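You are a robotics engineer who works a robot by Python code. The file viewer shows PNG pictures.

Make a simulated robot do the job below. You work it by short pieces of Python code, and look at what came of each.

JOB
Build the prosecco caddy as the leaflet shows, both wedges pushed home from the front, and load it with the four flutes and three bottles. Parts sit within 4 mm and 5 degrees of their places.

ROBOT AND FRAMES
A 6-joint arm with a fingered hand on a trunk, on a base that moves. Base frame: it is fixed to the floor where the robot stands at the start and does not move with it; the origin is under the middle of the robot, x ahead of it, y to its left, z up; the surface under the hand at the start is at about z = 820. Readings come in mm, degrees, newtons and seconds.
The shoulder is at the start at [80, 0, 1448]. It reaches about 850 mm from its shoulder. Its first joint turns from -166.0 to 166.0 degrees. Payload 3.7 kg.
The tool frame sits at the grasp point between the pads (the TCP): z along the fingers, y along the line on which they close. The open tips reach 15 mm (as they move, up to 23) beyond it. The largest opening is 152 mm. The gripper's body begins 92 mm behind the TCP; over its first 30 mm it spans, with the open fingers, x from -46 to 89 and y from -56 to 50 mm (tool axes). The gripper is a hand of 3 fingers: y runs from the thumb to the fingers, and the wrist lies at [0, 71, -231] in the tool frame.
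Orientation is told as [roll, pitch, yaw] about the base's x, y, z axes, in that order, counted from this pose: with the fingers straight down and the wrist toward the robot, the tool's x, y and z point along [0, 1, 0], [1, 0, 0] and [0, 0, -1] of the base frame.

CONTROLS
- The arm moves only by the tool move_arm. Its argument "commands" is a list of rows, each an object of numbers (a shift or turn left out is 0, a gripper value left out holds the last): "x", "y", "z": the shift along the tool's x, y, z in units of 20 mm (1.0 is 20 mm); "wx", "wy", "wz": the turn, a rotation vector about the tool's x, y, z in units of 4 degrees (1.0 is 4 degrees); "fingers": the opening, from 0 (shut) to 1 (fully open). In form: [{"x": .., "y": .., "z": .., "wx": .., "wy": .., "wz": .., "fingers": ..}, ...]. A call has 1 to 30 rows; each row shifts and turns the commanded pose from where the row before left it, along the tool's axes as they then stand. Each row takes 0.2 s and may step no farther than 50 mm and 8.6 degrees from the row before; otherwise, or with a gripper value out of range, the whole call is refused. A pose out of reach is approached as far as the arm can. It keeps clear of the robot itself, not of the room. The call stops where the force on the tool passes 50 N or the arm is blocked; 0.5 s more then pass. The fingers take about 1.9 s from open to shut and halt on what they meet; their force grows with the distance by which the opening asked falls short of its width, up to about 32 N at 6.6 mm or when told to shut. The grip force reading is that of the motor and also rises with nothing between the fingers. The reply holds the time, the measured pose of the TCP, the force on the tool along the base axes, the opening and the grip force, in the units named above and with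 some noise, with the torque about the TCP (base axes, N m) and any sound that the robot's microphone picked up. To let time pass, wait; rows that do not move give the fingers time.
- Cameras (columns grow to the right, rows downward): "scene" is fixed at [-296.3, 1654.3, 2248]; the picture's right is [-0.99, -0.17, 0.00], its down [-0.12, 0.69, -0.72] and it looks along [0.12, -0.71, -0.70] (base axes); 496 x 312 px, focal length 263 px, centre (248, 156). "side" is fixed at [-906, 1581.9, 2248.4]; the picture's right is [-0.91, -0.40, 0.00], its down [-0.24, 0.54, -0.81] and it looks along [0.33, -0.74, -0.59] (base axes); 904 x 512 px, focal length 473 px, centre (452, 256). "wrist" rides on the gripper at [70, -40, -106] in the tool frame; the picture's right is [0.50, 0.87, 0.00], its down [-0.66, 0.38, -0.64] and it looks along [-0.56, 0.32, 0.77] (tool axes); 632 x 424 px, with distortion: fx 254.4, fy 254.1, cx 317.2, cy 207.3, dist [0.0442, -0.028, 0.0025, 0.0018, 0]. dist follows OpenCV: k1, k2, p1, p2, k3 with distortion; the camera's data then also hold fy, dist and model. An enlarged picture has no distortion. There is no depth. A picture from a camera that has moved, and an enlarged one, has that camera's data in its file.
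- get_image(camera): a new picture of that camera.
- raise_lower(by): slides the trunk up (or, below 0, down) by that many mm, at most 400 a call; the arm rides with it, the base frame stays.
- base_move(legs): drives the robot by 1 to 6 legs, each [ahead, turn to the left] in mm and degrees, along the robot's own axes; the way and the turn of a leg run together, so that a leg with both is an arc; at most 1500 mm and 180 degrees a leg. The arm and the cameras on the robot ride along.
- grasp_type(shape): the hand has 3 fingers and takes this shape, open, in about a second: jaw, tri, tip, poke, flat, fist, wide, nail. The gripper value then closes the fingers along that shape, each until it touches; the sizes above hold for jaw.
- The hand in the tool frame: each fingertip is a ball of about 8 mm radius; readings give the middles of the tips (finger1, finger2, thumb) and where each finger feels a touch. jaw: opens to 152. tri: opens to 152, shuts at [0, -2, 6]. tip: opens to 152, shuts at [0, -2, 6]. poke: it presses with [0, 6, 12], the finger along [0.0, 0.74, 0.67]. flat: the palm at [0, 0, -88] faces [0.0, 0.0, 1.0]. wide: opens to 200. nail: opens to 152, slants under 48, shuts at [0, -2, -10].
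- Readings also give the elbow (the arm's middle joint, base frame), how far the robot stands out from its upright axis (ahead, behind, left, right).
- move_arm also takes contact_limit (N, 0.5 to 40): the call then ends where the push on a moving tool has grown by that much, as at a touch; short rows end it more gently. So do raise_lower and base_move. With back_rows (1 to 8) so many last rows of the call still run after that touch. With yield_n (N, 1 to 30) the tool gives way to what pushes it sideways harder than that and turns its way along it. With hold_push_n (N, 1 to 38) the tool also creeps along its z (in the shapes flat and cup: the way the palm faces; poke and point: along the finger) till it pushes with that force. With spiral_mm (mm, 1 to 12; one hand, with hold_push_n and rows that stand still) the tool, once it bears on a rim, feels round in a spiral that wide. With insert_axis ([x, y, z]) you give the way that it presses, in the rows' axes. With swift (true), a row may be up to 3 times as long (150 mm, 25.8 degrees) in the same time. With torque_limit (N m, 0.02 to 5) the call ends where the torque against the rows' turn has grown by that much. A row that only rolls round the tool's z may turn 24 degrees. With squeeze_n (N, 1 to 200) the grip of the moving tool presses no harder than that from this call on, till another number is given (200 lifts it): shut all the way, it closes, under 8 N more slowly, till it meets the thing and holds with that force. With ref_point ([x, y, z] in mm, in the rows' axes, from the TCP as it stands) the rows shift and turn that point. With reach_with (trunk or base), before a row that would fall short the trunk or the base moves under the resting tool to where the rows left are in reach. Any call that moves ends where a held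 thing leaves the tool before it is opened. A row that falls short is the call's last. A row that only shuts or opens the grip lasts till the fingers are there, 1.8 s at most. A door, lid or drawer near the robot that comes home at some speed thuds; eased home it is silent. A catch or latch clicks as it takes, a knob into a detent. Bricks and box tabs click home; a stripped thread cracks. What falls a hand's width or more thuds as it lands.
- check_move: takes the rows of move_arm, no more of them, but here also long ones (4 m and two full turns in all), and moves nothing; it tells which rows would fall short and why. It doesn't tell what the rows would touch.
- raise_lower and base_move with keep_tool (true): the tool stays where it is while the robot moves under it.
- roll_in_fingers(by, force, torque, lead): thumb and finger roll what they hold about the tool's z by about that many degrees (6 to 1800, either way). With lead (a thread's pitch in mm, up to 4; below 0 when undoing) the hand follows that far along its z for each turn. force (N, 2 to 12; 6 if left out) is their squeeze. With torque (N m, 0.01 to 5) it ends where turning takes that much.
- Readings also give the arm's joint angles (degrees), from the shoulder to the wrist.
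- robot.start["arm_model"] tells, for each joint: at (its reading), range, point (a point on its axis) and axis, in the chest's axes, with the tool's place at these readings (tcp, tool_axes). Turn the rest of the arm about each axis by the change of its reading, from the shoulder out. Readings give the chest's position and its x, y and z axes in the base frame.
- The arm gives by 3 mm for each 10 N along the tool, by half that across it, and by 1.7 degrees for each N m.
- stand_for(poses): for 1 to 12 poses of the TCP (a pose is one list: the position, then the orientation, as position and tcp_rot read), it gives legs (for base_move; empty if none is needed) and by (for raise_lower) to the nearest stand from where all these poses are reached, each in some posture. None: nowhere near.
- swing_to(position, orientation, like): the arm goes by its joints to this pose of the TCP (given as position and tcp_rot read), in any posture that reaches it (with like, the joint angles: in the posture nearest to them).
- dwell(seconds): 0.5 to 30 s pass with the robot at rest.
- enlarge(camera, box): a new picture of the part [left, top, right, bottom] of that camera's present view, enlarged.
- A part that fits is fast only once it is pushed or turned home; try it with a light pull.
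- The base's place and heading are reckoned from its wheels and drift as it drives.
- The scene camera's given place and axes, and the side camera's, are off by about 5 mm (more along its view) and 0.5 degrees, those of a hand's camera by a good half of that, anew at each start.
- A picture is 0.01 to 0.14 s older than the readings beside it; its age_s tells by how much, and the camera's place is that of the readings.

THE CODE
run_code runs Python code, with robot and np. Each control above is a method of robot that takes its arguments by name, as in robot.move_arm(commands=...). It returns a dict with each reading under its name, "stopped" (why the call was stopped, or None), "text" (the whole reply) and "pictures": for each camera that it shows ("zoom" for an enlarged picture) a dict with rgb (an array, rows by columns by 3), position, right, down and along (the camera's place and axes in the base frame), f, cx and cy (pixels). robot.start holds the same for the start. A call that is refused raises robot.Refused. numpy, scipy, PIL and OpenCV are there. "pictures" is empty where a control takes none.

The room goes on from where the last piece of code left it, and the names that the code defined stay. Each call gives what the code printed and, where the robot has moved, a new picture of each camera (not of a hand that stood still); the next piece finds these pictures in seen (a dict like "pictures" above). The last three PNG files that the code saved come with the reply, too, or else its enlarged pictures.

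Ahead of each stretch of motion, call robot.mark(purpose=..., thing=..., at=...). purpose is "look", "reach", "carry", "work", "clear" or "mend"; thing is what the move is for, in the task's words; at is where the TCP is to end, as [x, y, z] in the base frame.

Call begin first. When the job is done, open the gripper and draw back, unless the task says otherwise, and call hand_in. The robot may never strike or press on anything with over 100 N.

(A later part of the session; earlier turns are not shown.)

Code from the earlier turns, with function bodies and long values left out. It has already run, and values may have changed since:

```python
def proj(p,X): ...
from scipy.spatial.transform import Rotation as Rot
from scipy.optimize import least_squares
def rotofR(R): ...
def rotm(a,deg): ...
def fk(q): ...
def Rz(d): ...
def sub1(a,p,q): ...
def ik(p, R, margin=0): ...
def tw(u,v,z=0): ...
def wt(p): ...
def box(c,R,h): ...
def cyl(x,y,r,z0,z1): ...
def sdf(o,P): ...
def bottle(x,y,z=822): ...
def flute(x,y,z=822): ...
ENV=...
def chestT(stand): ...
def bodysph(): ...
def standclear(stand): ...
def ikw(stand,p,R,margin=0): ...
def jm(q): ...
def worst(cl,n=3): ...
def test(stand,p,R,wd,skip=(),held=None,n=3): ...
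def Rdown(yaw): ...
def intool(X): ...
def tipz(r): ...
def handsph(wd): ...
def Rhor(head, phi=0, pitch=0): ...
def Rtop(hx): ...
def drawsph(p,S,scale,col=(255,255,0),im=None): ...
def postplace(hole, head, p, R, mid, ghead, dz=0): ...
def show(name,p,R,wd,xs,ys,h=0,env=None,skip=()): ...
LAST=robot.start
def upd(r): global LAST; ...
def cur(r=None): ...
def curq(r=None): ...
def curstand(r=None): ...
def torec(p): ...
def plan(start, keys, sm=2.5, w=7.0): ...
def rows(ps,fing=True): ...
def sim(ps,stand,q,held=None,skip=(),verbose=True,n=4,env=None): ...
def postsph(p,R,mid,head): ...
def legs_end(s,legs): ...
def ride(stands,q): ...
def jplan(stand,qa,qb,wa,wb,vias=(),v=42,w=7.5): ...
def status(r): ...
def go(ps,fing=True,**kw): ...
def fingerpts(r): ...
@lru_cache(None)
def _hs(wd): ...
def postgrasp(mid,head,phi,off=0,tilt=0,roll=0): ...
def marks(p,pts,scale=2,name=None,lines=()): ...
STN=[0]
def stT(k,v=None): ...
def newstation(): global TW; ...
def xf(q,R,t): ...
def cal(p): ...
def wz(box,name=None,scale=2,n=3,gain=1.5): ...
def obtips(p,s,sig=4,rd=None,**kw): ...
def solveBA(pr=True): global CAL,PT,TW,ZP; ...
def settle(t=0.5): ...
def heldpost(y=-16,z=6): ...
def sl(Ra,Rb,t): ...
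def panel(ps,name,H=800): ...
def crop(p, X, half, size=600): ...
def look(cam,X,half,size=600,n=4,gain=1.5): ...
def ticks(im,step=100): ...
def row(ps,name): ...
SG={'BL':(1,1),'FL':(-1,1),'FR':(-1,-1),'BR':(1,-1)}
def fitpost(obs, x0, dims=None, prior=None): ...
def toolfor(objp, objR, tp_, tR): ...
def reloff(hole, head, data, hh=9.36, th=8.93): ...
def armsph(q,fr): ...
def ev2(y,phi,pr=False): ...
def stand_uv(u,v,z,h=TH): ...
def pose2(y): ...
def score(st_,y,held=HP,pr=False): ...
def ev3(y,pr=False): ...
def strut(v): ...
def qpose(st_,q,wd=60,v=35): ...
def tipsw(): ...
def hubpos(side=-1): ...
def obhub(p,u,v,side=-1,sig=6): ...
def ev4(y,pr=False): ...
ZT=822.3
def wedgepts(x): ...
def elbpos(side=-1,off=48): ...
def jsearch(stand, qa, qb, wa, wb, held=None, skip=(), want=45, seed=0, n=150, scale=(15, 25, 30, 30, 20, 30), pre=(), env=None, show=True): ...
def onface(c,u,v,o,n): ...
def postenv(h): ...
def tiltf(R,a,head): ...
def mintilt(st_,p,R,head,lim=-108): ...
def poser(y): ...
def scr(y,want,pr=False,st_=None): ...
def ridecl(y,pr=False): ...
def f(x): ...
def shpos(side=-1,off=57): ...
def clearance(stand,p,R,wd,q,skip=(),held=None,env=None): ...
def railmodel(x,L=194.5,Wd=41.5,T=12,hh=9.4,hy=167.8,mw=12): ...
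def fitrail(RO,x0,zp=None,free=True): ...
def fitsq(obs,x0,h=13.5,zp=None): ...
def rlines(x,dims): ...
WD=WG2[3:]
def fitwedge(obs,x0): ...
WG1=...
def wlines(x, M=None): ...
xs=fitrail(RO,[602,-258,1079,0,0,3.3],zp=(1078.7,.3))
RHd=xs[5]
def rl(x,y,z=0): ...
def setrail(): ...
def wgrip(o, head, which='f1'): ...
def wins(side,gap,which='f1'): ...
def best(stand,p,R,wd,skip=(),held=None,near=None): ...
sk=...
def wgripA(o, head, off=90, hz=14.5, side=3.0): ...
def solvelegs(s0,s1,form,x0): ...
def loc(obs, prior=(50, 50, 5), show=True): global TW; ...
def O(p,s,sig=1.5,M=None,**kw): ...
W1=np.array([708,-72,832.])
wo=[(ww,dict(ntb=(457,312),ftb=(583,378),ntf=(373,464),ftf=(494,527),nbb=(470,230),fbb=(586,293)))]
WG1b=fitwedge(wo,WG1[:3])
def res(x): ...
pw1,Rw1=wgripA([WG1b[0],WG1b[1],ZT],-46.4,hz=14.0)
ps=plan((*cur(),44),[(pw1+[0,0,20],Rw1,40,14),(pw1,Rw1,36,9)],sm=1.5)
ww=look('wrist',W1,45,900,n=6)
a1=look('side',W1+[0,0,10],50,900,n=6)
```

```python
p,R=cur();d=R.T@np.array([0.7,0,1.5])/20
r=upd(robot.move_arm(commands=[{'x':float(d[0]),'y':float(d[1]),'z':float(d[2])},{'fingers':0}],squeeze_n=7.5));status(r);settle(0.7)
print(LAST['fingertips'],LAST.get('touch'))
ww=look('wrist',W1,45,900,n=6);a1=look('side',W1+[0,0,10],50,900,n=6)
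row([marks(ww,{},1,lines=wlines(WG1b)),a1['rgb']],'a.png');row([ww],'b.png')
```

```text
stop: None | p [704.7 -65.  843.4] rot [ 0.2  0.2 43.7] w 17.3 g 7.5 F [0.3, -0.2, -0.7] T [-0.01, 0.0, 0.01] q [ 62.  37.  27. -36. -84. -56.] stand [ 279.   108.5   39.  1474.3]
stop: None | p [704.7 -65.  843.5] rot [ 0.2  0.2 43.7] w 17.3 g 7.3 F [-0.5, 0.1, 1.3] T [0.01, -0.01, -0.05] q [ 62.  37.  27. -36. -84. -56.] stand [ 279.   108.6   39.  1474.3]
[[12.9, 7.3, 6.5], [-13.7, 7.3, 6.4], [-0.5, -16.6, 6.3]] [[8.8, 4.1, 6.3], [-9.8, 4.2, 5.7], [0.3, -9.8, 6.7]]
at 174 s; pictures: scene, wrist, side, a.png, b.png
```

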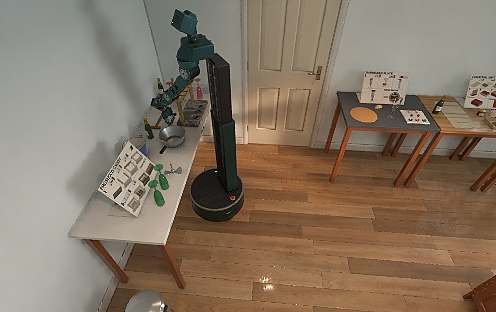

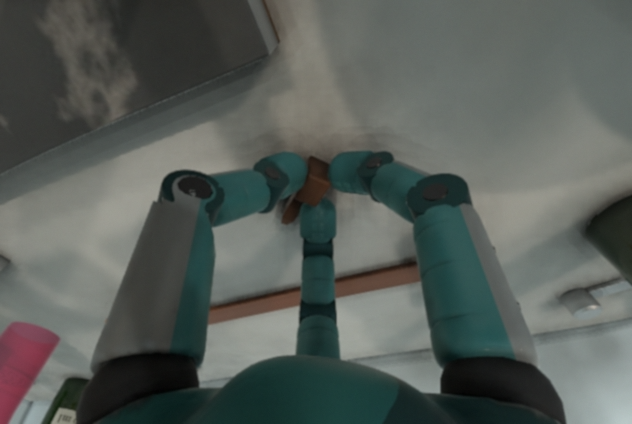

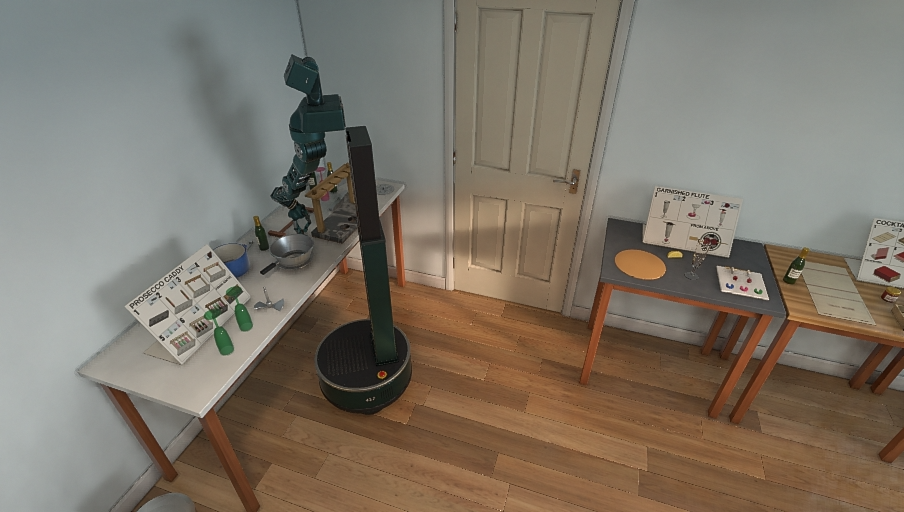

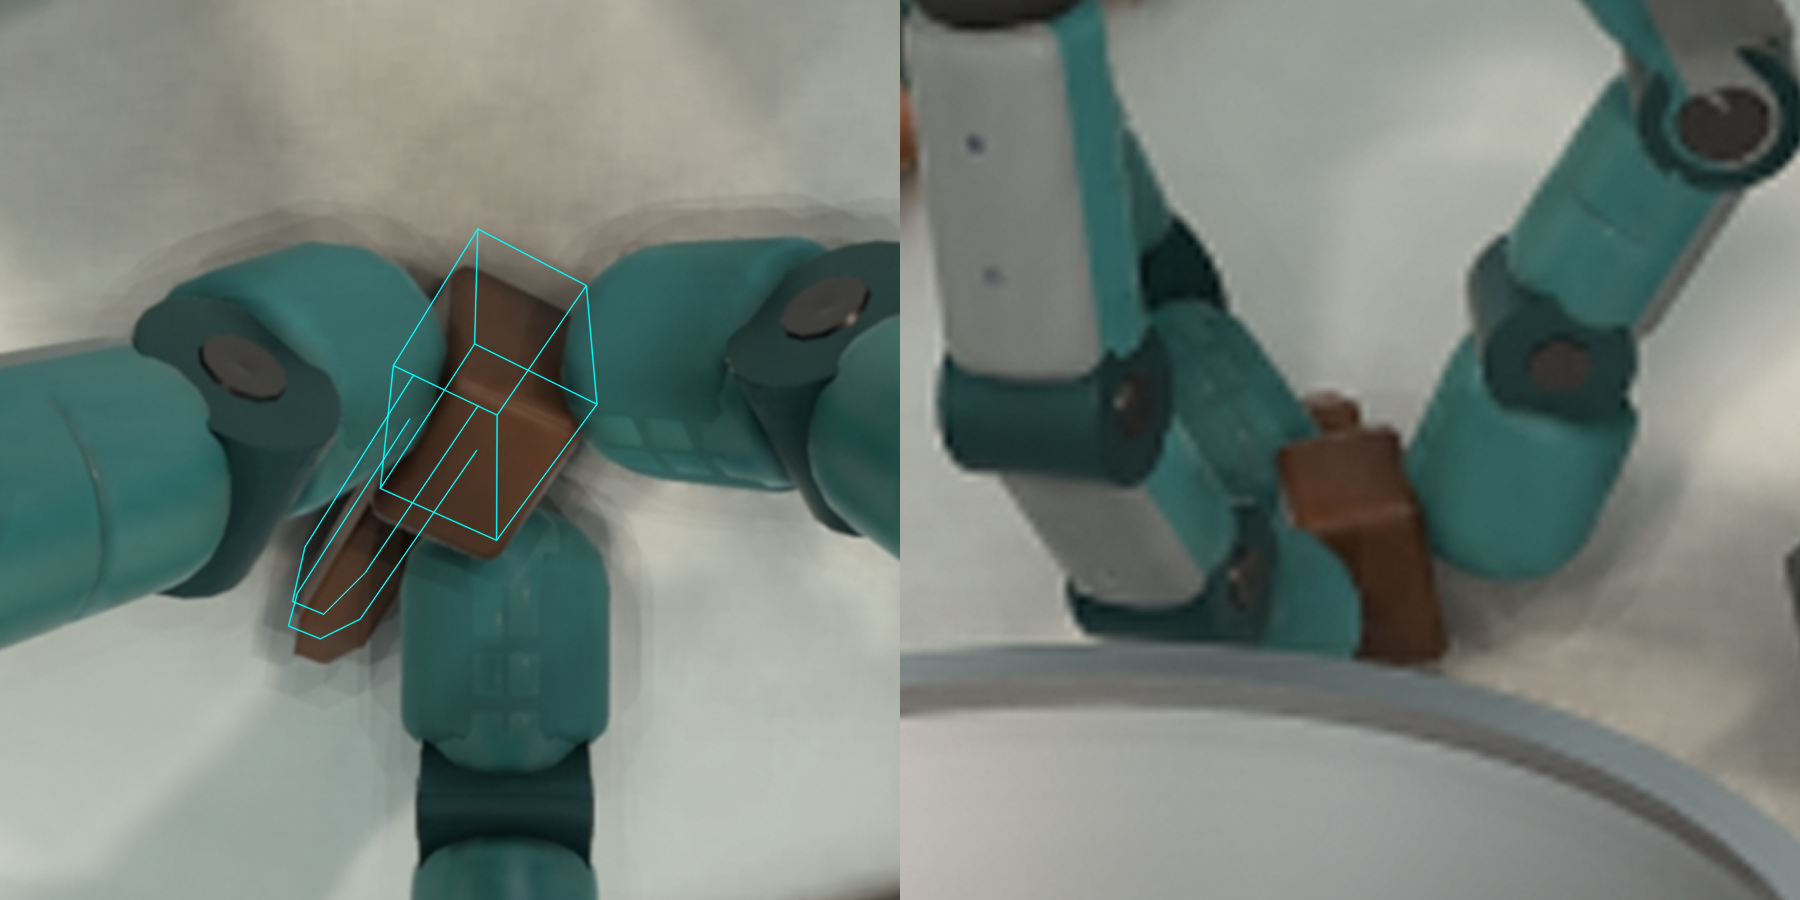

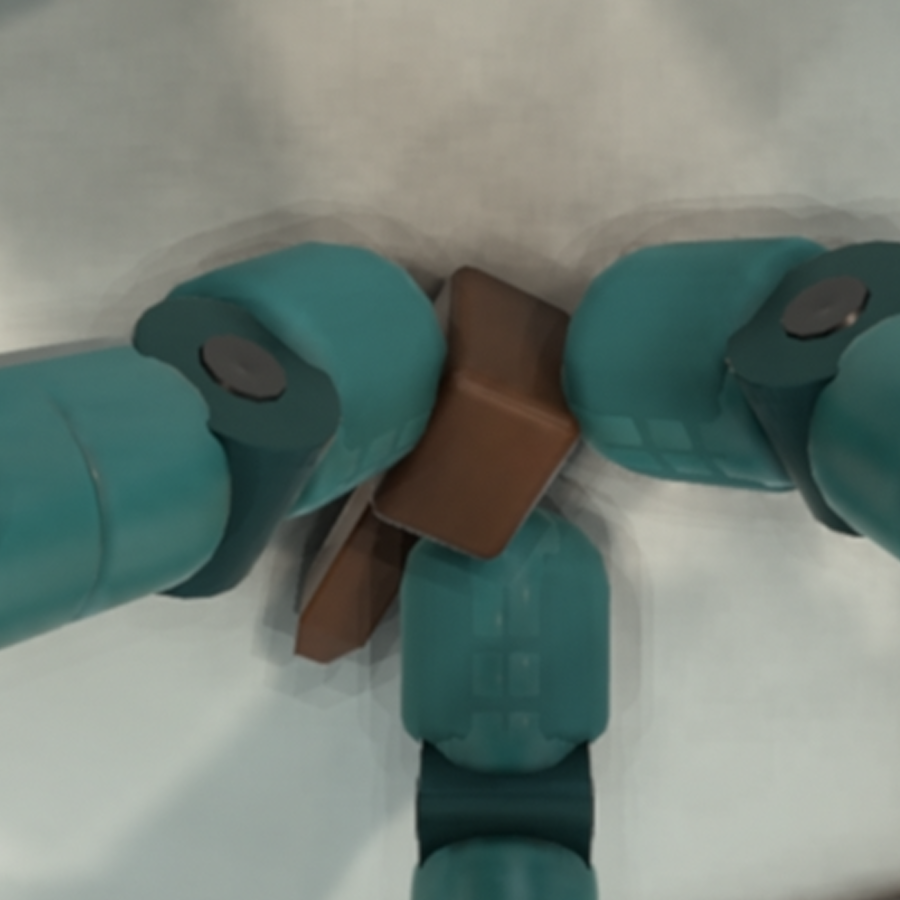

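```python
wo=[(ww,dict(ntb=(460,374),ftb=(583,428),ntf=(369,508),ftf=(490,564),nbb=(463,262)))]
WH=fitwedge(wo,WG1b[:3]);print(WH[:3])
wwH=ww
p,R=cur();WT=(R.T@Rz(WH[2]),R.T@(np.array([WH[0],WH[1],ZT])-p));print(WT)
row([marks(ww,{},1,lines=wlines(WH))],'a.png')
HW=np.array([[*(WT[0]@np.array(v)+WT[1]),r] for v,r in (((-9,0,6),8),((-9,0,15),8),((5,0,4),4.5),((14,0,4),4.5),((23,0,4),4.5),((30,0,4),4))])
def wtool(o,Rw): # tool pose for wedge pose
    R=Rw@WT[0].T;return np.asarray(o,float)-R@WT[1],R
pi_,Ri=wtool(rl(-9-33.6-10,-167.7,14),Rz(RHd));print(pi_,rotofR(Ri))
S=curstand();q0=curq();test(S,pi_,Ri,17,sk,HW)
pl=p+[4,6,45];ql=best(S,pl,R,17,sk,near=q0)[0];qi=best(S,pi_+[-10,0,25],Ri,17,sk,near=np.array([106,52,54,-13,-68,-161]))[0]
V=jsearch(S,ql,qi,17,17,held=HW,want=40,n=300,skip=('wedge1',))
keys=[(pl,R,17,16)]+jplan(S,ql,qi,17,17,V,v=42)+[(pi_,Ri,17,12)]
ps=plan((p,R,17),keys,sm=2);r_=sim(ps,S,q0,held=HW,skip=('wedge1','table'),n=8)
print(np.round([p for p,_,_ in ps][::3]));print(np.round(r_['qs'][::3]))
```

```text
[-0.2 -0.3 -0.3  0.4  0.9  2.4 -0.7 -0.1  0.4 -1.9]
[709.79 -74.18 -44.9 ]
(array([[-1.  ,  0.02,  0.  ],
       [ 0.02,  1.  , -0.  ],
       [-0.  , -0.  , -1.  ]]), array([-10.22,  -2.66,  21.17]))
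[ 547.6  -426.5  1113.96] [ 0.2   0.2  91.93]
   [ 107.   53.   55.  -14.  -70. -160.] jm 12 [(('tenR', 'held'), 10), (('rail', 'held'), 14), (('postR', 'held'), 27)]
  cost 777 [[69.0, 44.0, 61.0, -16.0, -82.0, -65.0], [97.0, 57.0, 69.0, -71.0, -98.0, -128.0]]
  rows 26 max step 8 jm 11 min|q5| 70 q0 [ 62.  37.  26. -36. -84. -56.] q1 [ 107.   53.   55.  -14.  -70. -160.]
   [('tenR/held', 10, 26), ('rail/held', 14, 26), ('rail/fing', 21, 26), ('postL/hand', 22, 0), ('tenR/fing', 23, 26), ('plate/fing', 26, 0), ('postR/held', 27, 26), ('rail/hand', 29, 5)]
[[ 705.  -65.  844.]
 [ 707.  -61.  873.]
 [ 766.  -91.  931.]
 [ 800. -171. 1008.]
 [ 767. -262. 1077.]
 [ 694. -337. 1130.]
 [ 597. -391. 1163.]
 [ 535. -421. 1156.]
 [ 544. -426. 1124.]]
[[  62.   37.   26.  -36.  -84.  -56.]
 [  61.   31.   45.  -36.  -94.  -63.]
 [  64.   34.   54.  -33.  -94.  -67.]
 [  70.   40.   58.  -33.  -91.  -76.]
 [  78.   45.   61.  -36.  -90.  -91.]
 [  86.   50.   63.  -40.  -89. -108.]
 [  96.   53.   64.  -39.  -86. -130.]
 [ 105.   54.   62.  -24.  -79. -153.]
 [ 108.   53.   57.  -13.  -72. -161.]]
at 174 s; pictures: a.png
```

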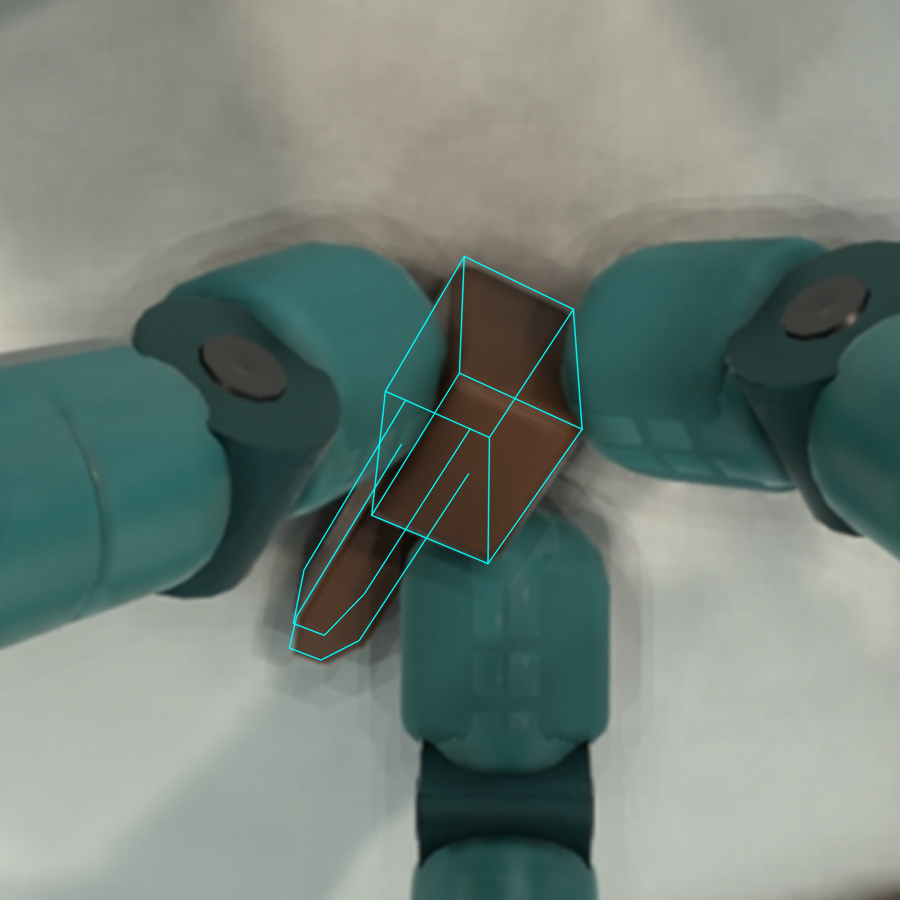

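```python
pi_,Ri=wtool(rl(-9-33.6-10,-167.7,8),Rz(RHd))
keys[-1]=(pi_,Ri,17,12);ps=plan((p,R,17),keys,sm=2);r_=sim(ps,S,q0,held=HW,skip=('wedge1','table'),n=5)
robot.mark(purpose='carry',thing='wedge',at=torec(wtool(rl(-29,-167.7,0),Rz(RHd))[0]))
go(ps,fing=False);settle();ENV.pop('wedge1')
def wpose():
    p,R=cur();return R@WT[0],R@WT[1]+p
def tlines(side):
    y=167.7*side;L=[[rl(a,y+b,z) for a,b in ((-9,-9),(-9,9),(9,9),(9,-9),(-9,-9))] for z in (0,18)]
    L+=[[rl(a,y+b,25) for a,b in ((-4.9,-4.9),(-4.9,4.9),(4.9,4.9),(4.9,-4.9),(-4.9,-4.9))],[rl(-9,y+b,z) for b,z in ((-4.5,0),(-4.5,9.6),(4.5,9.6),(4.5,0))]]
    return L+[rlines(xs[:6],xs[6:])[0]]
ww=look('wrist',rl(-30,-167.7,10),60,900,n=6)
row([ww['rgb'],marks(ww,{},1,lines=wlines(None,wpose())+tlines(-1))],'a.png')
a1=look('side',rl(-30,-167.7,10),60,900,n=6);b1=look('scene',rl(-30,-167.7,10),60,900,n=6);row([a1,b1],'b.png');print(LAST['touch'])
```

```text
rows 26 max step 9 jm 11 min|q5| 69 q0 [ 62.  37.  26. -36. -84. -56.] q1 [ 107.   53.   54.  -14.  -69. -160.]
   [('rail/held', 8, 26), ('tenR/held', 10, 26), ('rail/fing', 16, 26), ('tenR/fing', 19, 26), ('postR/held', 21, 26)]
stop: None | p [ 545.7 -422.5 1106.5] rot [ 0.1  0.4 91.9] w 17.6 g 7.6 F [-0.7, 0.7, -0.1] T [0.01, -0.01, -0.02] q [ 107.   51.   56.  -14.  -70. -160.] stand [ 278.9  108.7   39.  1474.3]
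  err [-1.9  4.  -1.5] [-0.2 -0.1 -0. ]
stop: None | p [ 545.6 -423.  1106.7] rot [ 0.1  0.4 91.9] w 17.5 g 7.5 F [-0.4, -0.4, -0.6] T [-0.01, 0.0, 0.01] q [ 107.   52.   56.  -14.  -70. -160.] stand [ 279.   108.5   39.  1474.3]
[[8.2, 4.0, 6.0], [-9.4, 3.8, 6.2], [-0.3, -9.7, 5.6]]
at 180 s; pictures: scene, wrist, side, a.png, b.png
```

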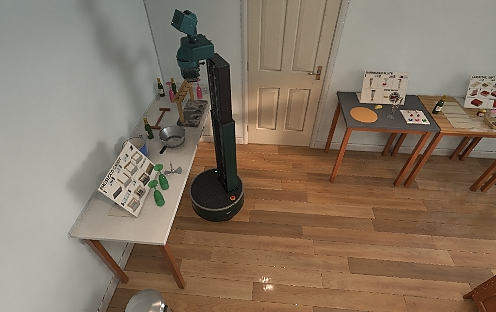

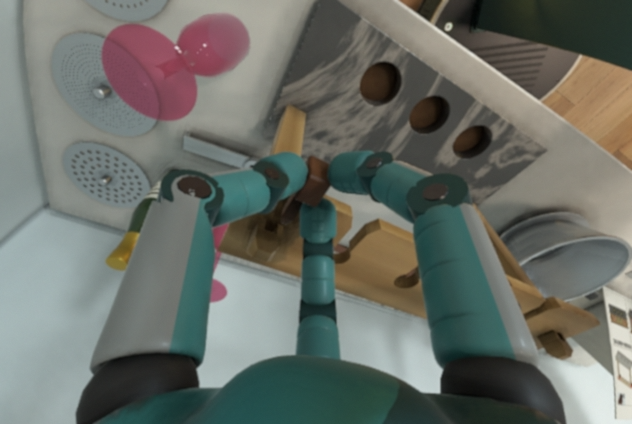

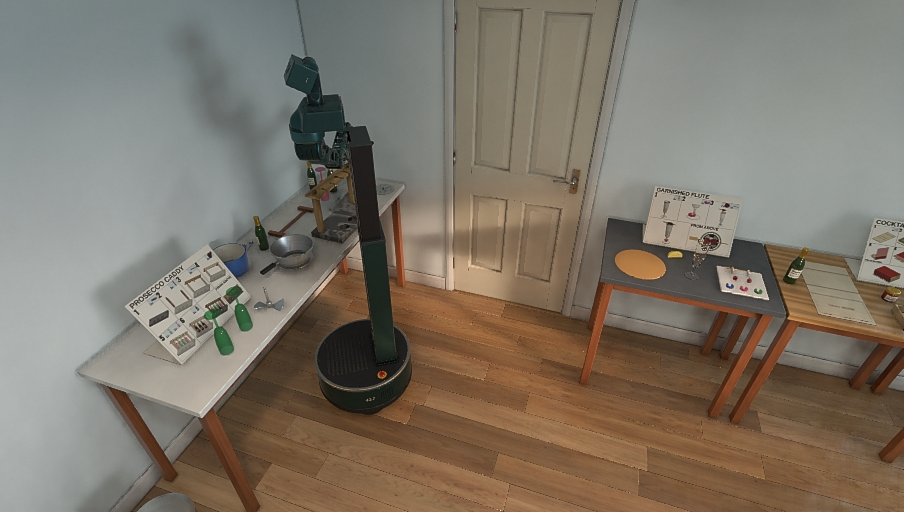

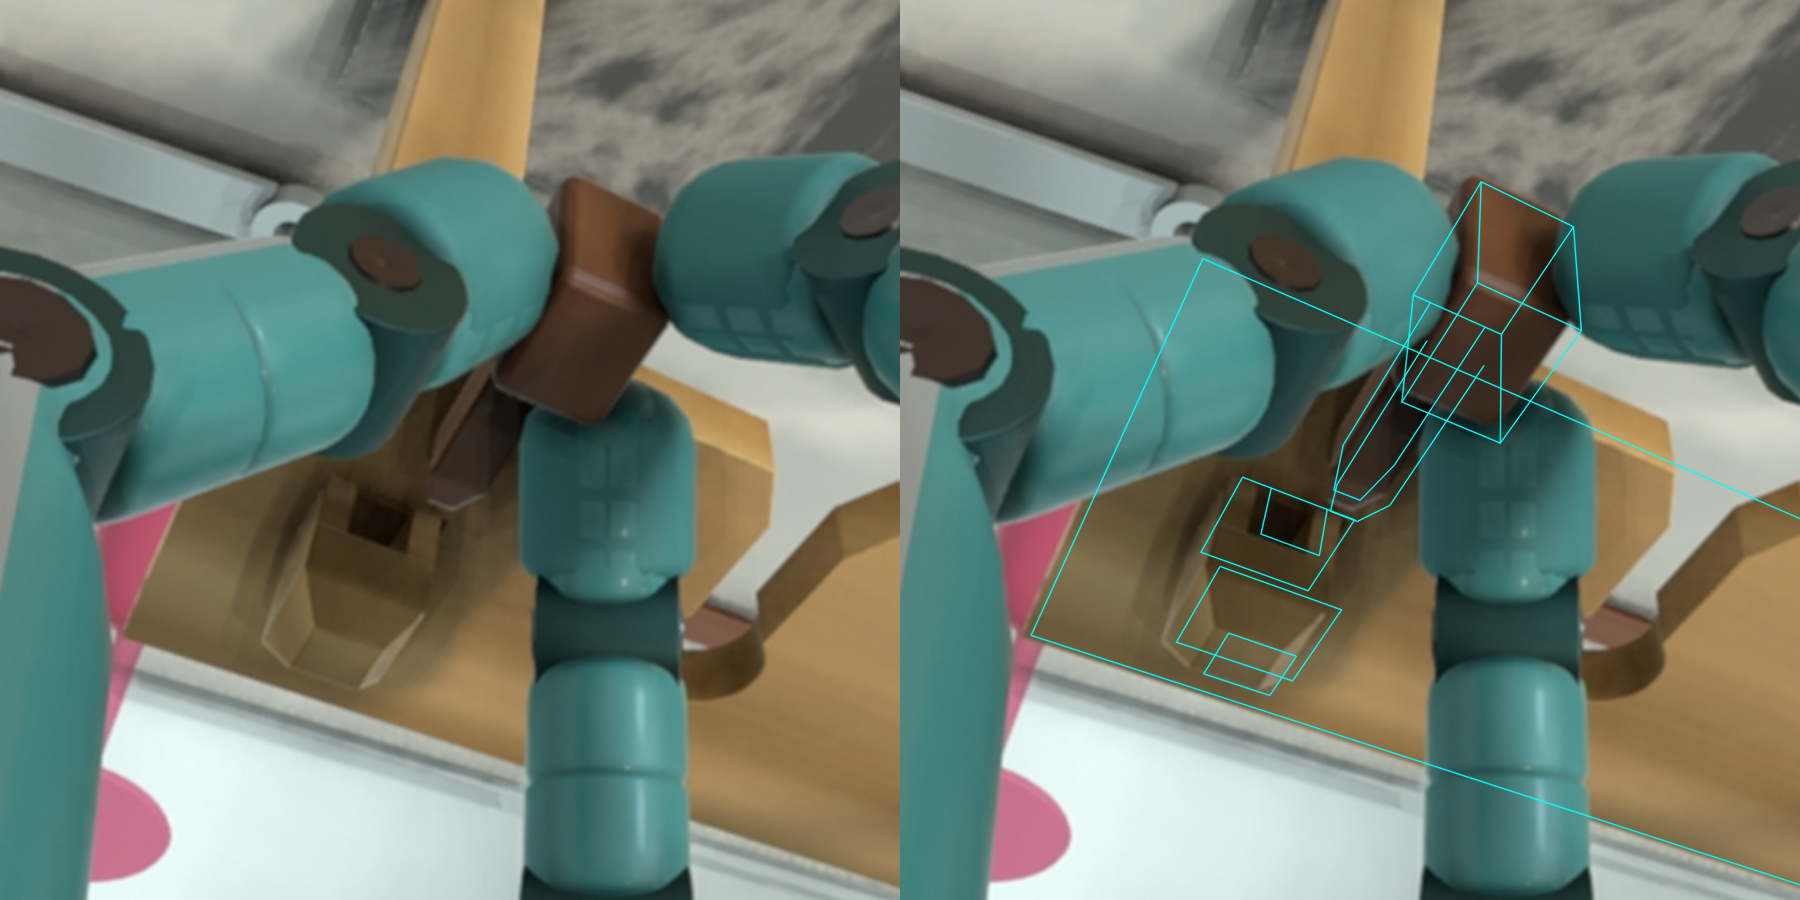

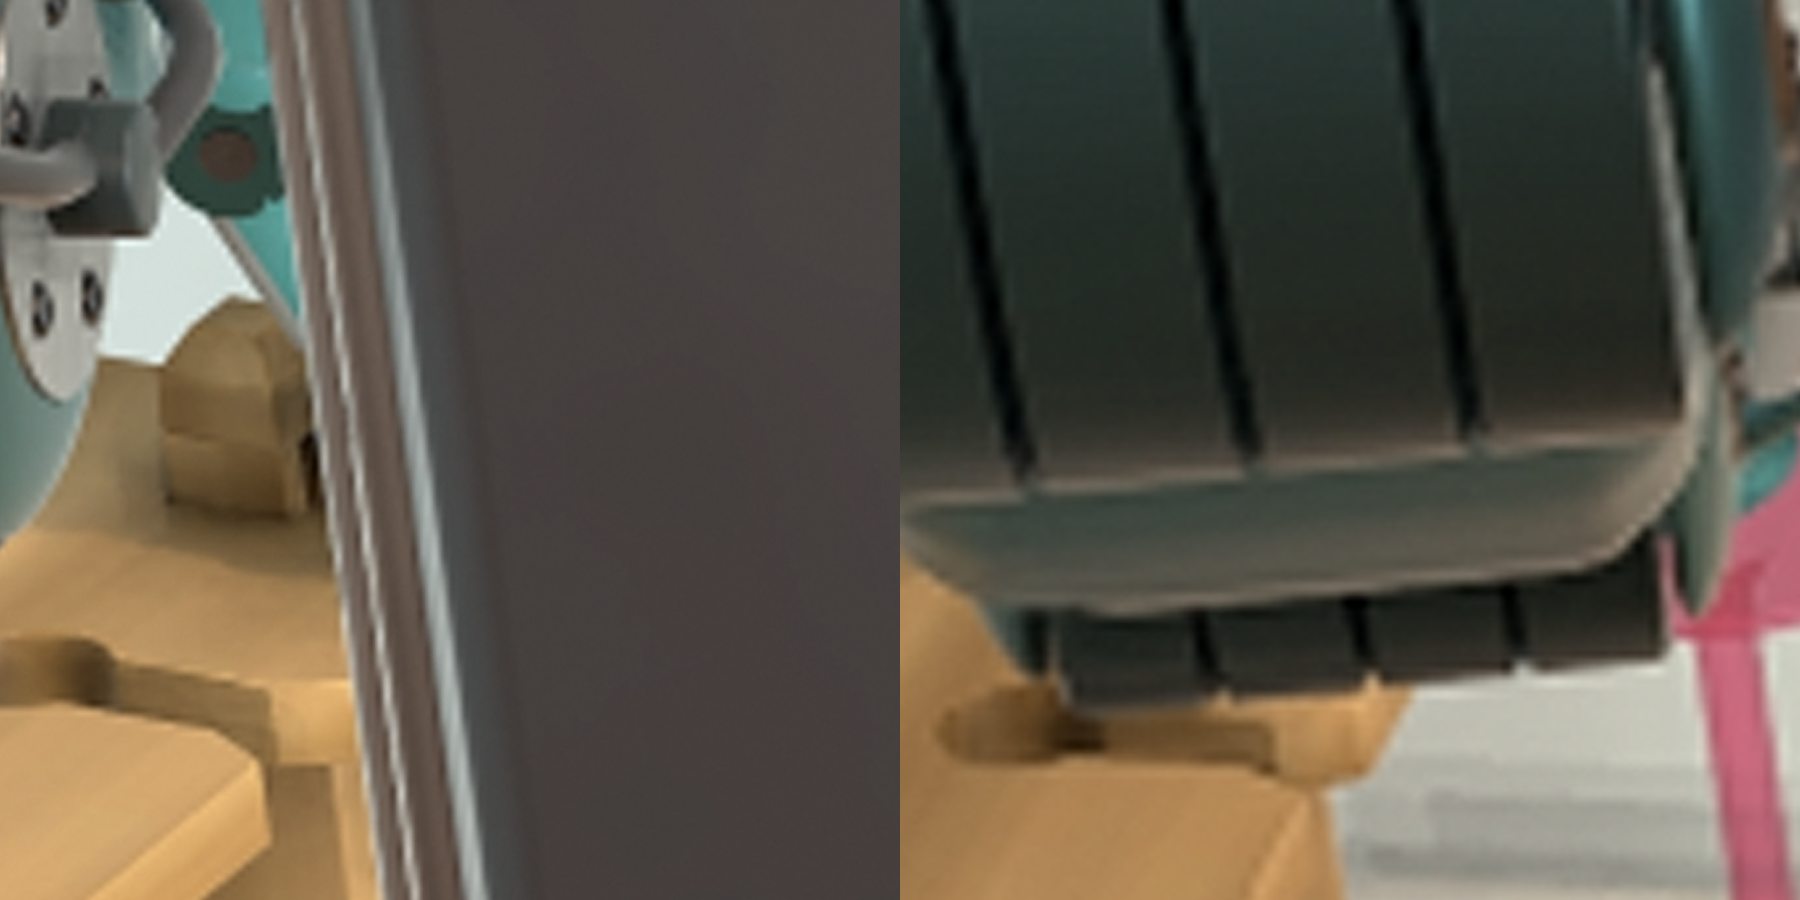

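```python
ww=look('wrist',rl(-28,-166,12),42,1200,n=10,gain=2.2)
row([ww],'a.png')
```

```text
at 180 s; pictures: a.png
```

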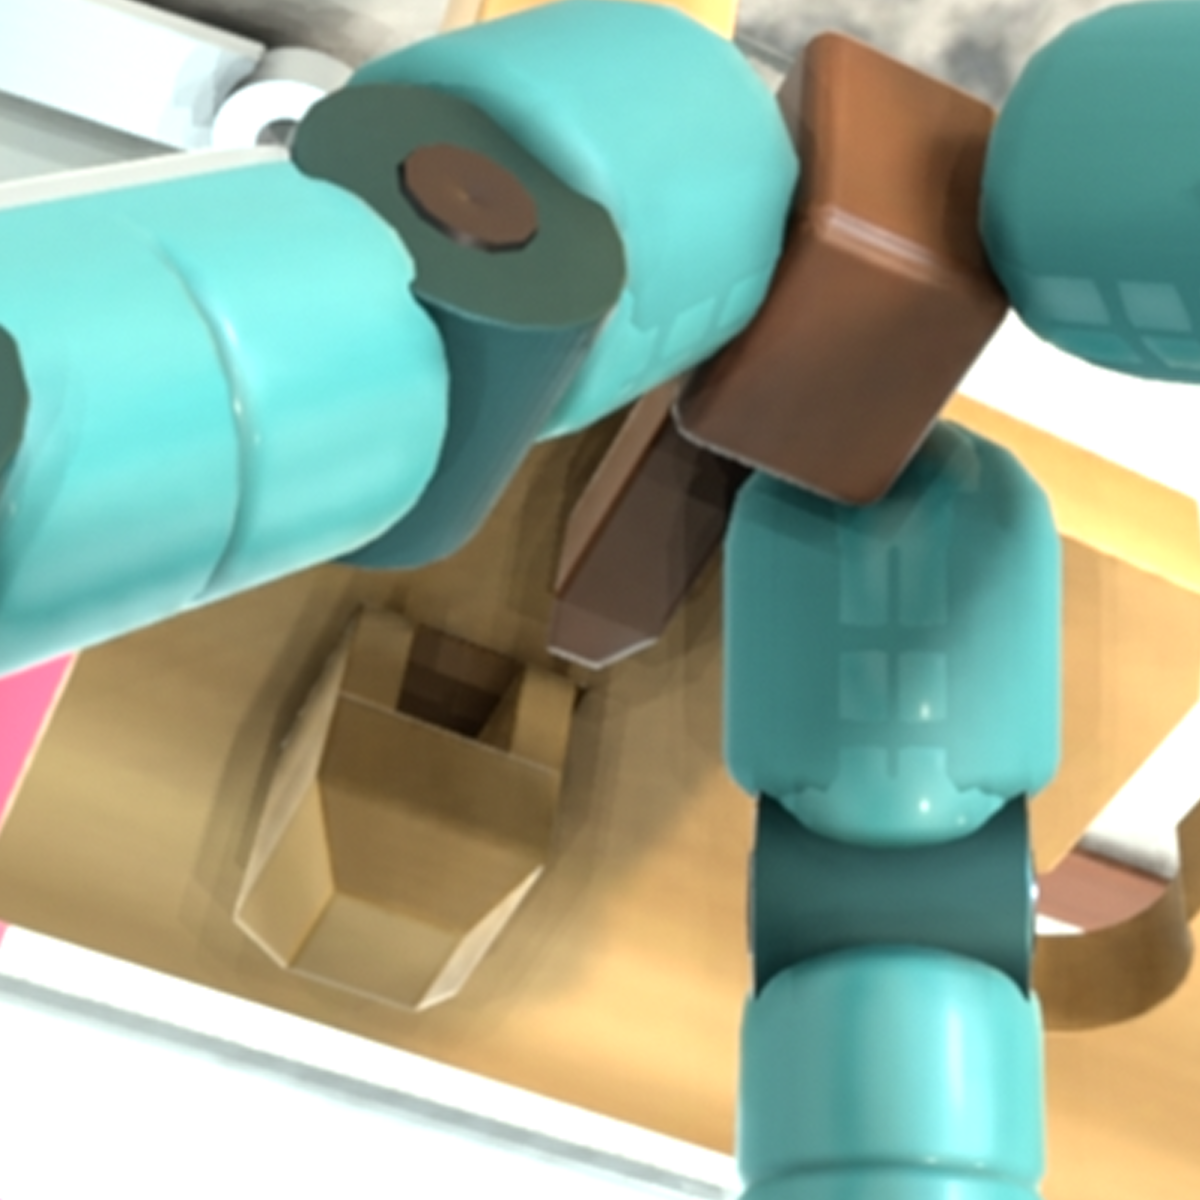

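```python
def tenpts(o,R,hw=4.45,hh=9.6,b=8.95,zl=18,t=4.95,zt=25):
    d={'hbr':(-b,-hw,0),'hbl':(-b,hw,0),'htr':(-b,-hw,hh),'htl':(-b,hw,hh)}
    for c,(sx,sy) in SG.items(): d['0'+c]=(sx*b,sy*b,0);d['1'+c]=(sx*b,sy*b,zl);d['2'+c]=(sx*t,sy*t,zt)
    return {k:o+R@np.array(v) for k,v in d.items()}
def wpts(o,R,D=None):
    hl_,hw,hh,tl,tw_,th,tp,tz0,tz1,ty=WD if D is None else D
    d={'nbb':(-hl_,-hw,0),'fbb':(-hl_,hw,0),'ntb':(-hl_,-hw,hh),'ntf':(0,-hw,hh),'ftb':(-hl_,hw,hh),'ftf':(0,hw,hh),'tnb':(tl,-tw_,0),'tfb':(tl,tw_,0),'tnt':(tl,-tw_,th),'tft':(tl,tw_,th),'pnt':(tl+tp,-ty,tz1),'pft':(tl+tp,ty,tz1),'pnb':(tl+tp,-ty,tz0),'pfb':(tl+tp,ty,tz0)}
    return {k:o+R@np.array(v) for k,v in d.items()}
def fitten(obs,side,zs=0.5):
    o0=rl(0,167.7*side,0)
    def res(x):
        M=tenpts(o0+x[:3],Rz(RHd+x[3]),*x[4:]);return np.concatenate([(proj(cal(p),M[k])-uv)/3 for p,d in obs for k,uv in d.items()]+[[x[2]/zs],(x[4:]-[4.45,9.6,8.95,18,4.95,25])/[.3,.5,.1,1,.3,.5]])
    s=least_squares(res,[0,0,0,0,4.45,9.6,8.95,18,4.95,25],loss='soft_l1');print('ten',np.round(s.fun,1),np.round(s.x,2));return o0+s.x[:3],RHd+s.x[3]
def fitw6(obs,Rw,ow,zs=0.5,ts=1.5):
    def un(x): return ow+x[:3],Rot.from_rotvec(np.radians(x[3:6])).as_matrix()@Rw
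    def res(x):
        M=wpts(*un(x));return np.concatenate([(proj(cal(p),M[k])-uv)/(3 if k[0] in 'tp' else 6) for p,d in obs for k,uv in d.items()]+[[x[2]/zs,x[3]/ts,x[4]/ts]])
    s=least_squares(res,np.zeros(6),loss='soft_l1');print('wedge',np.round(s.fun,1),np.round(s.x,2));return un(s.x)
to=[(ww,{'hbr':(415,623),'hbl':(526,664),'htr':(396,710),'htl':(510,752),'0FR':(360,606),'0FL':(578,686),'1FR':(320,778),'1FL':(543,868),'1BR':(235,916),'2FR':(334,894),'2FL':(461,938),'2BL':(418,1008),'2BR':(287,966)})]
wo=[(ww,dict(ntb=(820,222),ftb=(1012,308),ntf=(668,420),ftf=(866,512),nbb=(822,24),tnt=(558,597),tft=(657,640),pnt=(550,650),pft=(598,667)))]
oT,hT=fitten(to,-1);fitten(to,-1,5)
Rw,ow=wpose();ow2,Rw2=fitw6(wo,Rw,ow);fitw6(wo,Rw,ow,5,5)
print('wedge in tenon frame',Rz(-hT)@(ow2-oT),'tip',Rz(-hT)@(ow2+Rw2@[33.6,0,3.6]-oT),np.degrees(Rot.from_matrix(Rz(-hT)@Rw2).as_rotvec()))
M=tenpts(oT,Rz(hT));row([marks(ww,{k:v for k,v in M.items() if k in to[0][1]},1,lines=wlines(None,(Rw2,ow2)))],'a.png')
```

```text
ten [ 0.3  0.1 -0.4  0.7 -0.2 -0.2 -0.3  0.2  1.4 -1.  -1.2 -0.2 -0.7 -0.1  1.3 -2.2 -0.3  1.2  0.6 -0.4  0.4 -0.3 -2.1  0.7  0.4  0.8 -0.3  0.5 -0.2 -0.6  0.5
 -0.4 -1.3] [ 0.91 -1.84 -0.15 -0.79  4.61  9.48  8.89 18.49  4.82 24.36]
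ten [ 0.3  0.1 -0.5  0.8 -0.2 -0.2 -0.3  0.2  1.7 -0.9 -1.6 -0.1 -0.4  0.   0.9 -2.1 -0.1  0.9  0.7 -0.5  0.3 -0.3 -2.3  0.6  0.4  0.7 -0.4  0.7 -0.1 -0.   0.8
 -0.2 -0.6] [ 2.77 -1.31 -2.05 -0.94  4.67  9.57  8.95 18.75  4.88 24.72]
wedge [-1.1 -1.   0.3 -0.3  0.8  3.9 -0.6  1.5  0.7 -0.7 -0.2  0.7  0.7 -0.7 -1.  -0.4  0.1  0.4 -0.6  0.   0.7] [-0.85 -1.46 -0.3   0.01  1.02  0.54]
wedge [-0.7 -1.1 -0.  -0.6  1.4  3.4 -0.6  0.9  0.5  0.3  0.2  0.6  0.5 -0.9 -0.9 -0.4 -0.   0.3 -0.5 -0.   0.1] [ 0.61 -0.82 -2.29 -0.08  0.27  0.29]
wedge in tenon frame [-56.11   3.22   6.62] tip [-22.46   4.     9.68] [-0.14  0.92  1.31]
at 180 s; pictures: a.png
```

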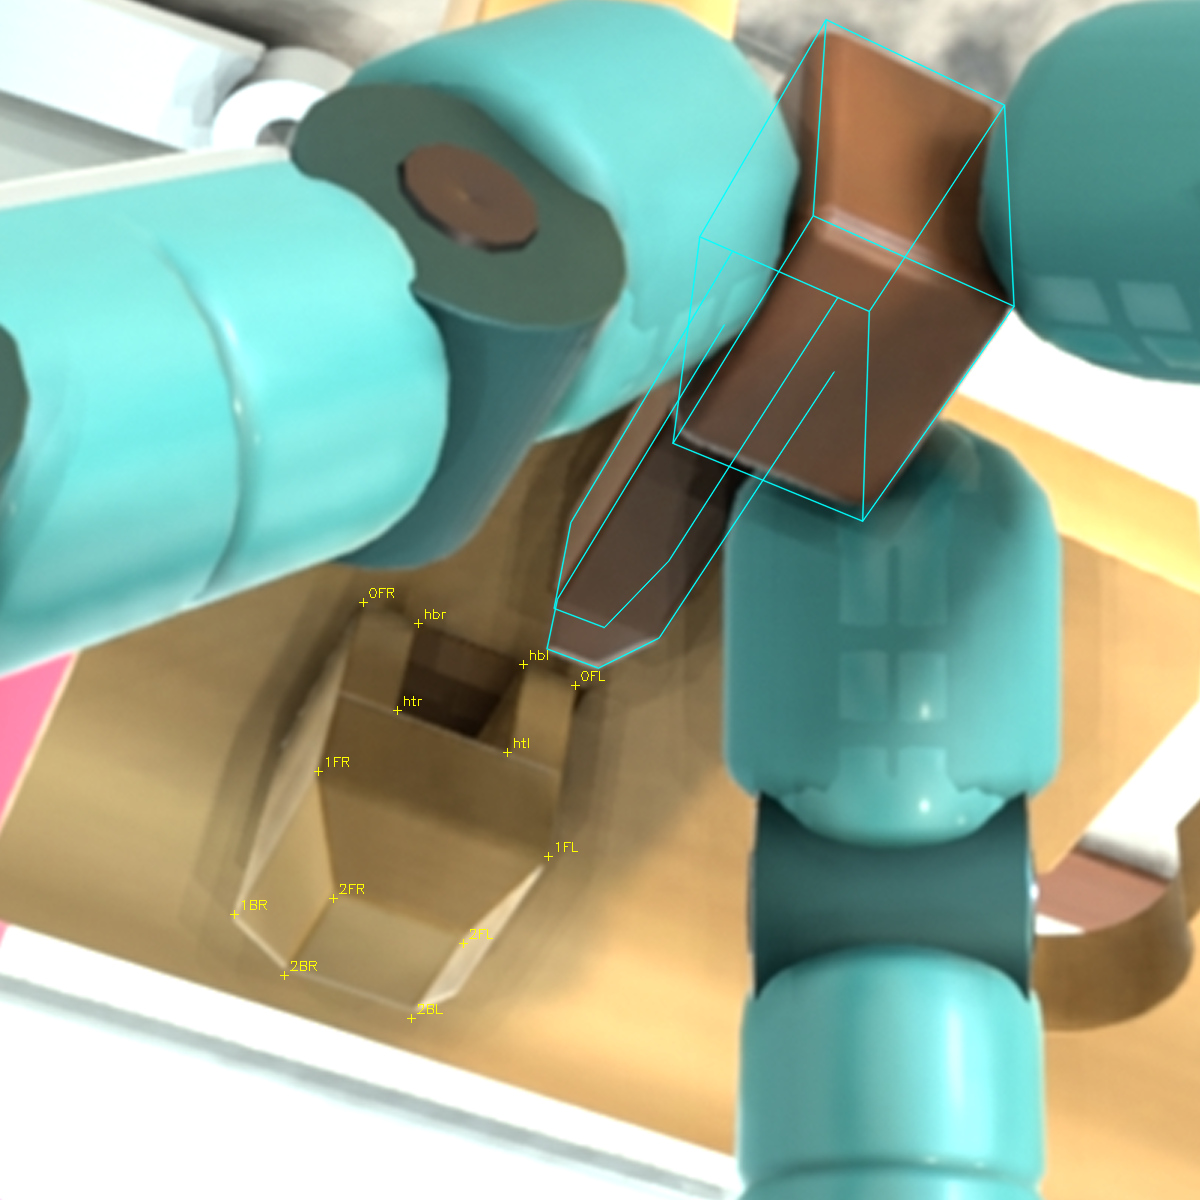

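```python
Rw3=Rz(hT)@rotm(np.array([0,1.,0]),0.4)
pg,Rg=toolfor(ow2,Rw2,oT+Rz(hT)@[-44.0,0,0.9],Rw3)
p,R=cur();WT=(R.T@Rw2,R.T@(ow2-p))
ps=plan((p,R,17),[(pg,Rg,17,5)],sm=1.2)
go(ps,fing=False);settle()
ww=look('wrist',rl(-22,-168,10),42,1200,n=10,gain=2.0)
M=tenpts(oT,Rz(hT));row([marks(ww,{k:v for k,v in M.items() if k in to[0][1]},1)],'a.png')
```

```text
stop: None | p [ 556.8 -427.4 1100.5] rot [-0.5  0.2 90.6] w 17.6 g 7.5 F [-0.4, 0.6, 0.3] T [-0.01, 0.0, 0.01] q [ 106.   53.   52.  -15.  -67. -157.] stand [ 278.9  108.6   39.  1474.3]
  err [-0.9 -1.8 -0.4] [ 0.1 -0.1  0. ]
stop: None | p [ 556.8 -427.4 1100.4] rot [-0.5  0.2 90.6] w 17.6 g 7.8 F [-0.4, -0.3, 0.6] T [-0.04, -0.02, 0.02] q [ 106.   53.   52.  -15.  -67. -157.] stand [ 278.9  108.5   39.  1474.3]
at 183 s; pictures: scene, wrist, side, a.png
```

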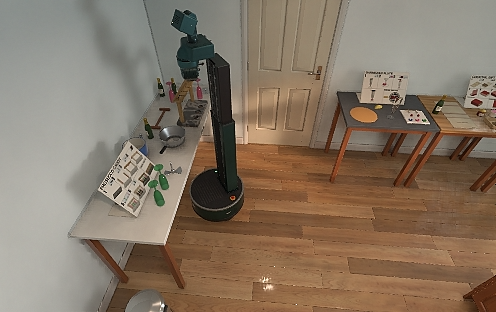

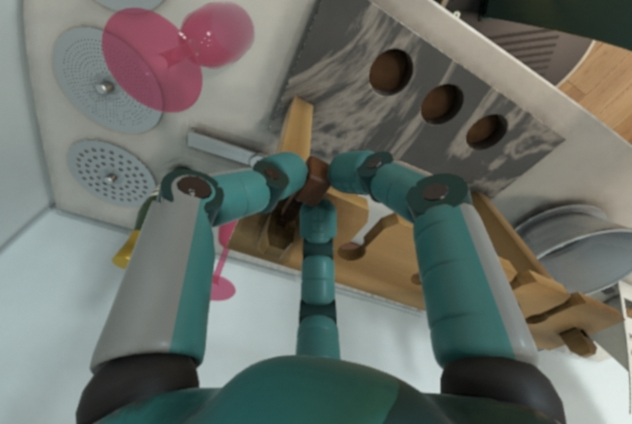

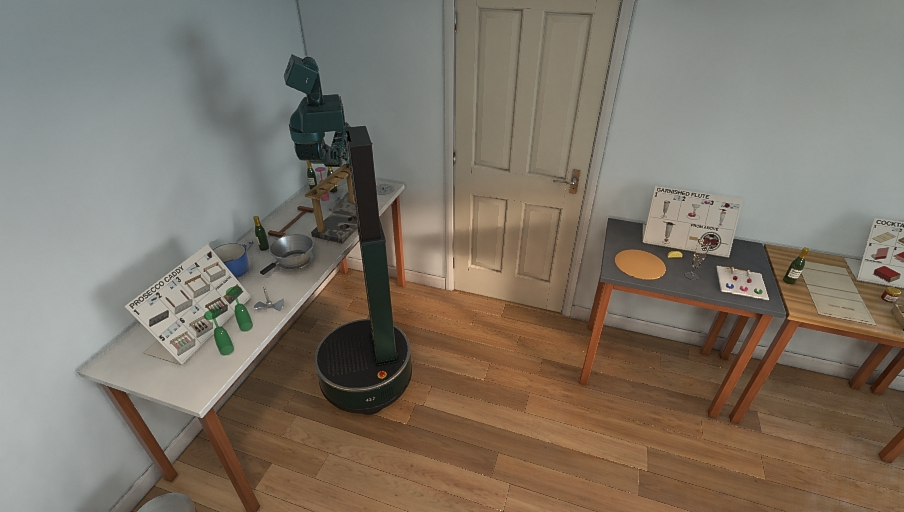

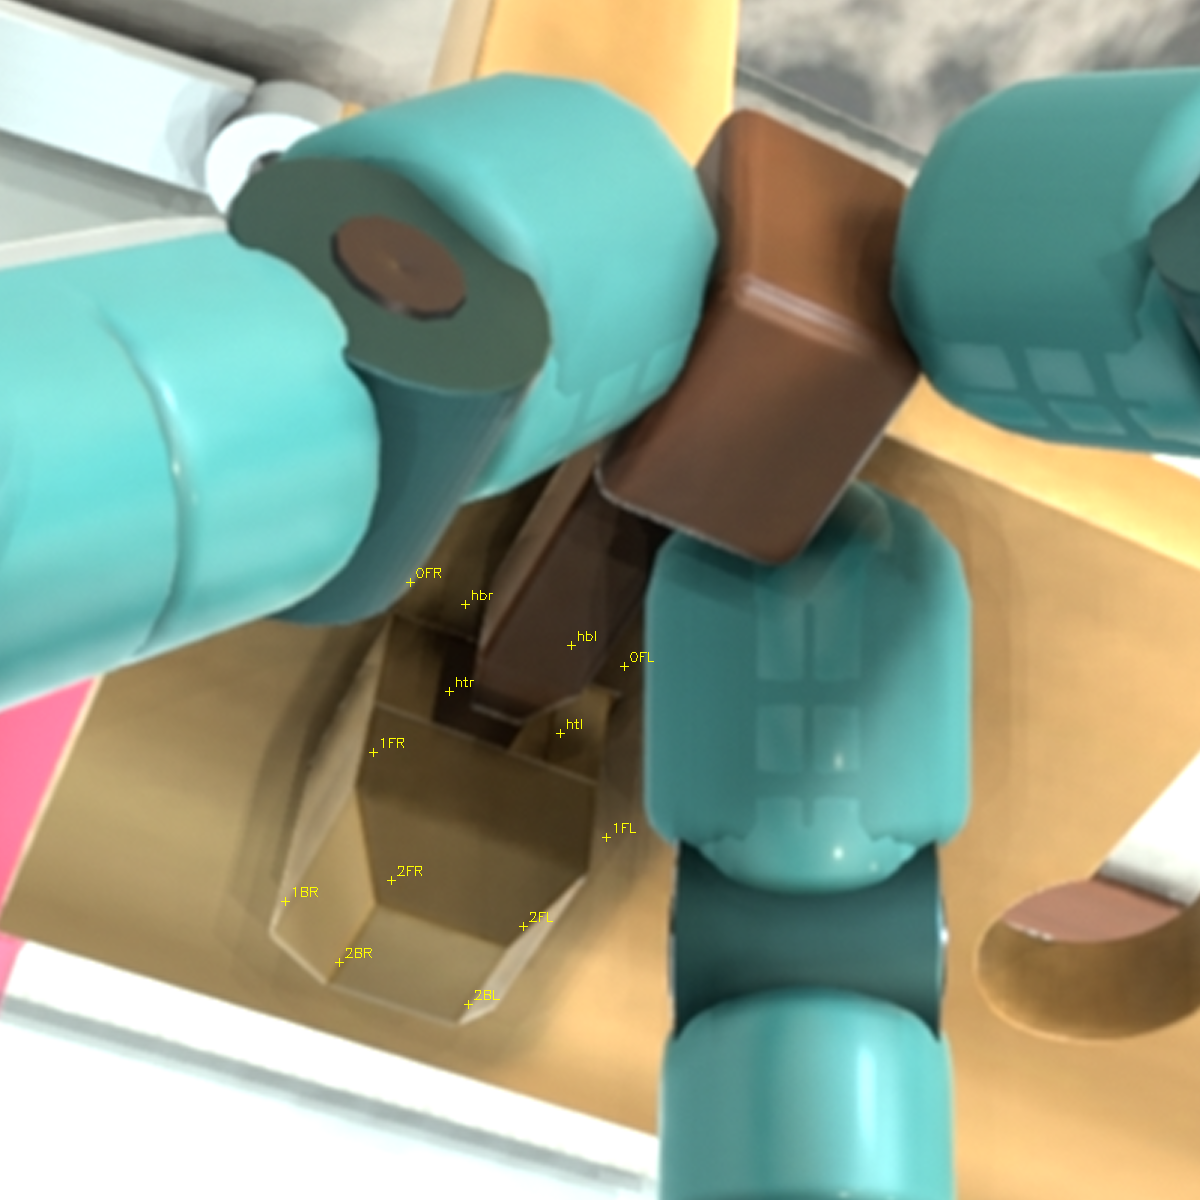

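```python
to=[(ww,{'hbr':(447,636),'htr':(433,722),'htl':(546,765),'0FR':(393,617),'0FL':(612,696),'1FR':(357,790),'1FL':(586,876),'1BR':(271,931),'2FR':(375,905),'2FL':(503,947),'2BL':(461,1024),'2BR':(326,983)})]
wo=[(ww,dict(ntb=(738,293),ftb=(925,375),ntf=(590,483),ftf=(783,571),nbb=(739,101),tnt=(481,651),tft=(579,692),pnt=(473,706),pft=(521,723)))]
oT2,hT2=fitten(to,-1)
Rw,ow=wpose();ow2,Rw2=fitw6(wo,Rw,ow)
print('wedge in tenon frame',Rz(-hT2)@(ow2-oT2),'tip',Rz(-hT2)@(ow2+Rw2@[33.6,0,3.6]-oT2),np.degrees(Rot.from_matrix(Rz(-hT2)@Rw2).as_rotvec()))
p,R=cur()
for i in range(4):
    q=robot.get_image(camera='wrist');c=cal({**q['pictures']['wrist'],'st':STN[0]});print(np.round(c['position'],1),np.round(c['along'],3),q.get('position'))
print(cal(ww)['position'],cal(ww)['along'],p+R@[70,-40,-106])
```

```text
ten [ 0.3 -0.1 -0.6  0.2 -0.5 -0.2  0.7 -0.5 -1.7  0.2 -0.2 -0.1  0.6 -1.3 -0.   1.3  0.5 -0.2  1.1  0.6 -2.6  0.2  0.3  0.1 -0.2  0.4 -0.2 -0.1  0.4 -0.1 -1.6] [ 4.47 -1.48 -0.08 -0.69  4.57  9.52  8.94 18.38  4.93 24.22]
wedge [-0.5 -1.4 -0.3 -0.7  1.6  3.1 -0.8  0.8  0.5  0.3  0.7  1.3  0.1 -0.  -0.5 -0.9 -0.2 -0.4  0.1 -0.2 -0.7] [ 5.54  2.45  0.06 -0.32 -1.11 -0.39]
wedge in tenon frame [-42.91   0.32   0.39] tip [-9.36  0.07  4.44] [-0.32 -0.78 -0.47]
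[ 490.4 -467.9 1207.4] [ 0.56  0.33 -0.76] None
[ 490.4 -467.9 1207.4] [ 0.56  0.33 -0.76] None
[ 490.4 -467.9 1207.4] [ 0.56  0.33 -0.76] None
[ 490.4 -467.9 1207.4] [ 0.56  0.33 -0.76] None
[ 490.42 -467.88 1207.4 ] [ 0.56  0.33 -0.76] [ 486.36 -467.75 1205.92]
at 183 s; pictures: none, as the robot has not moved
```

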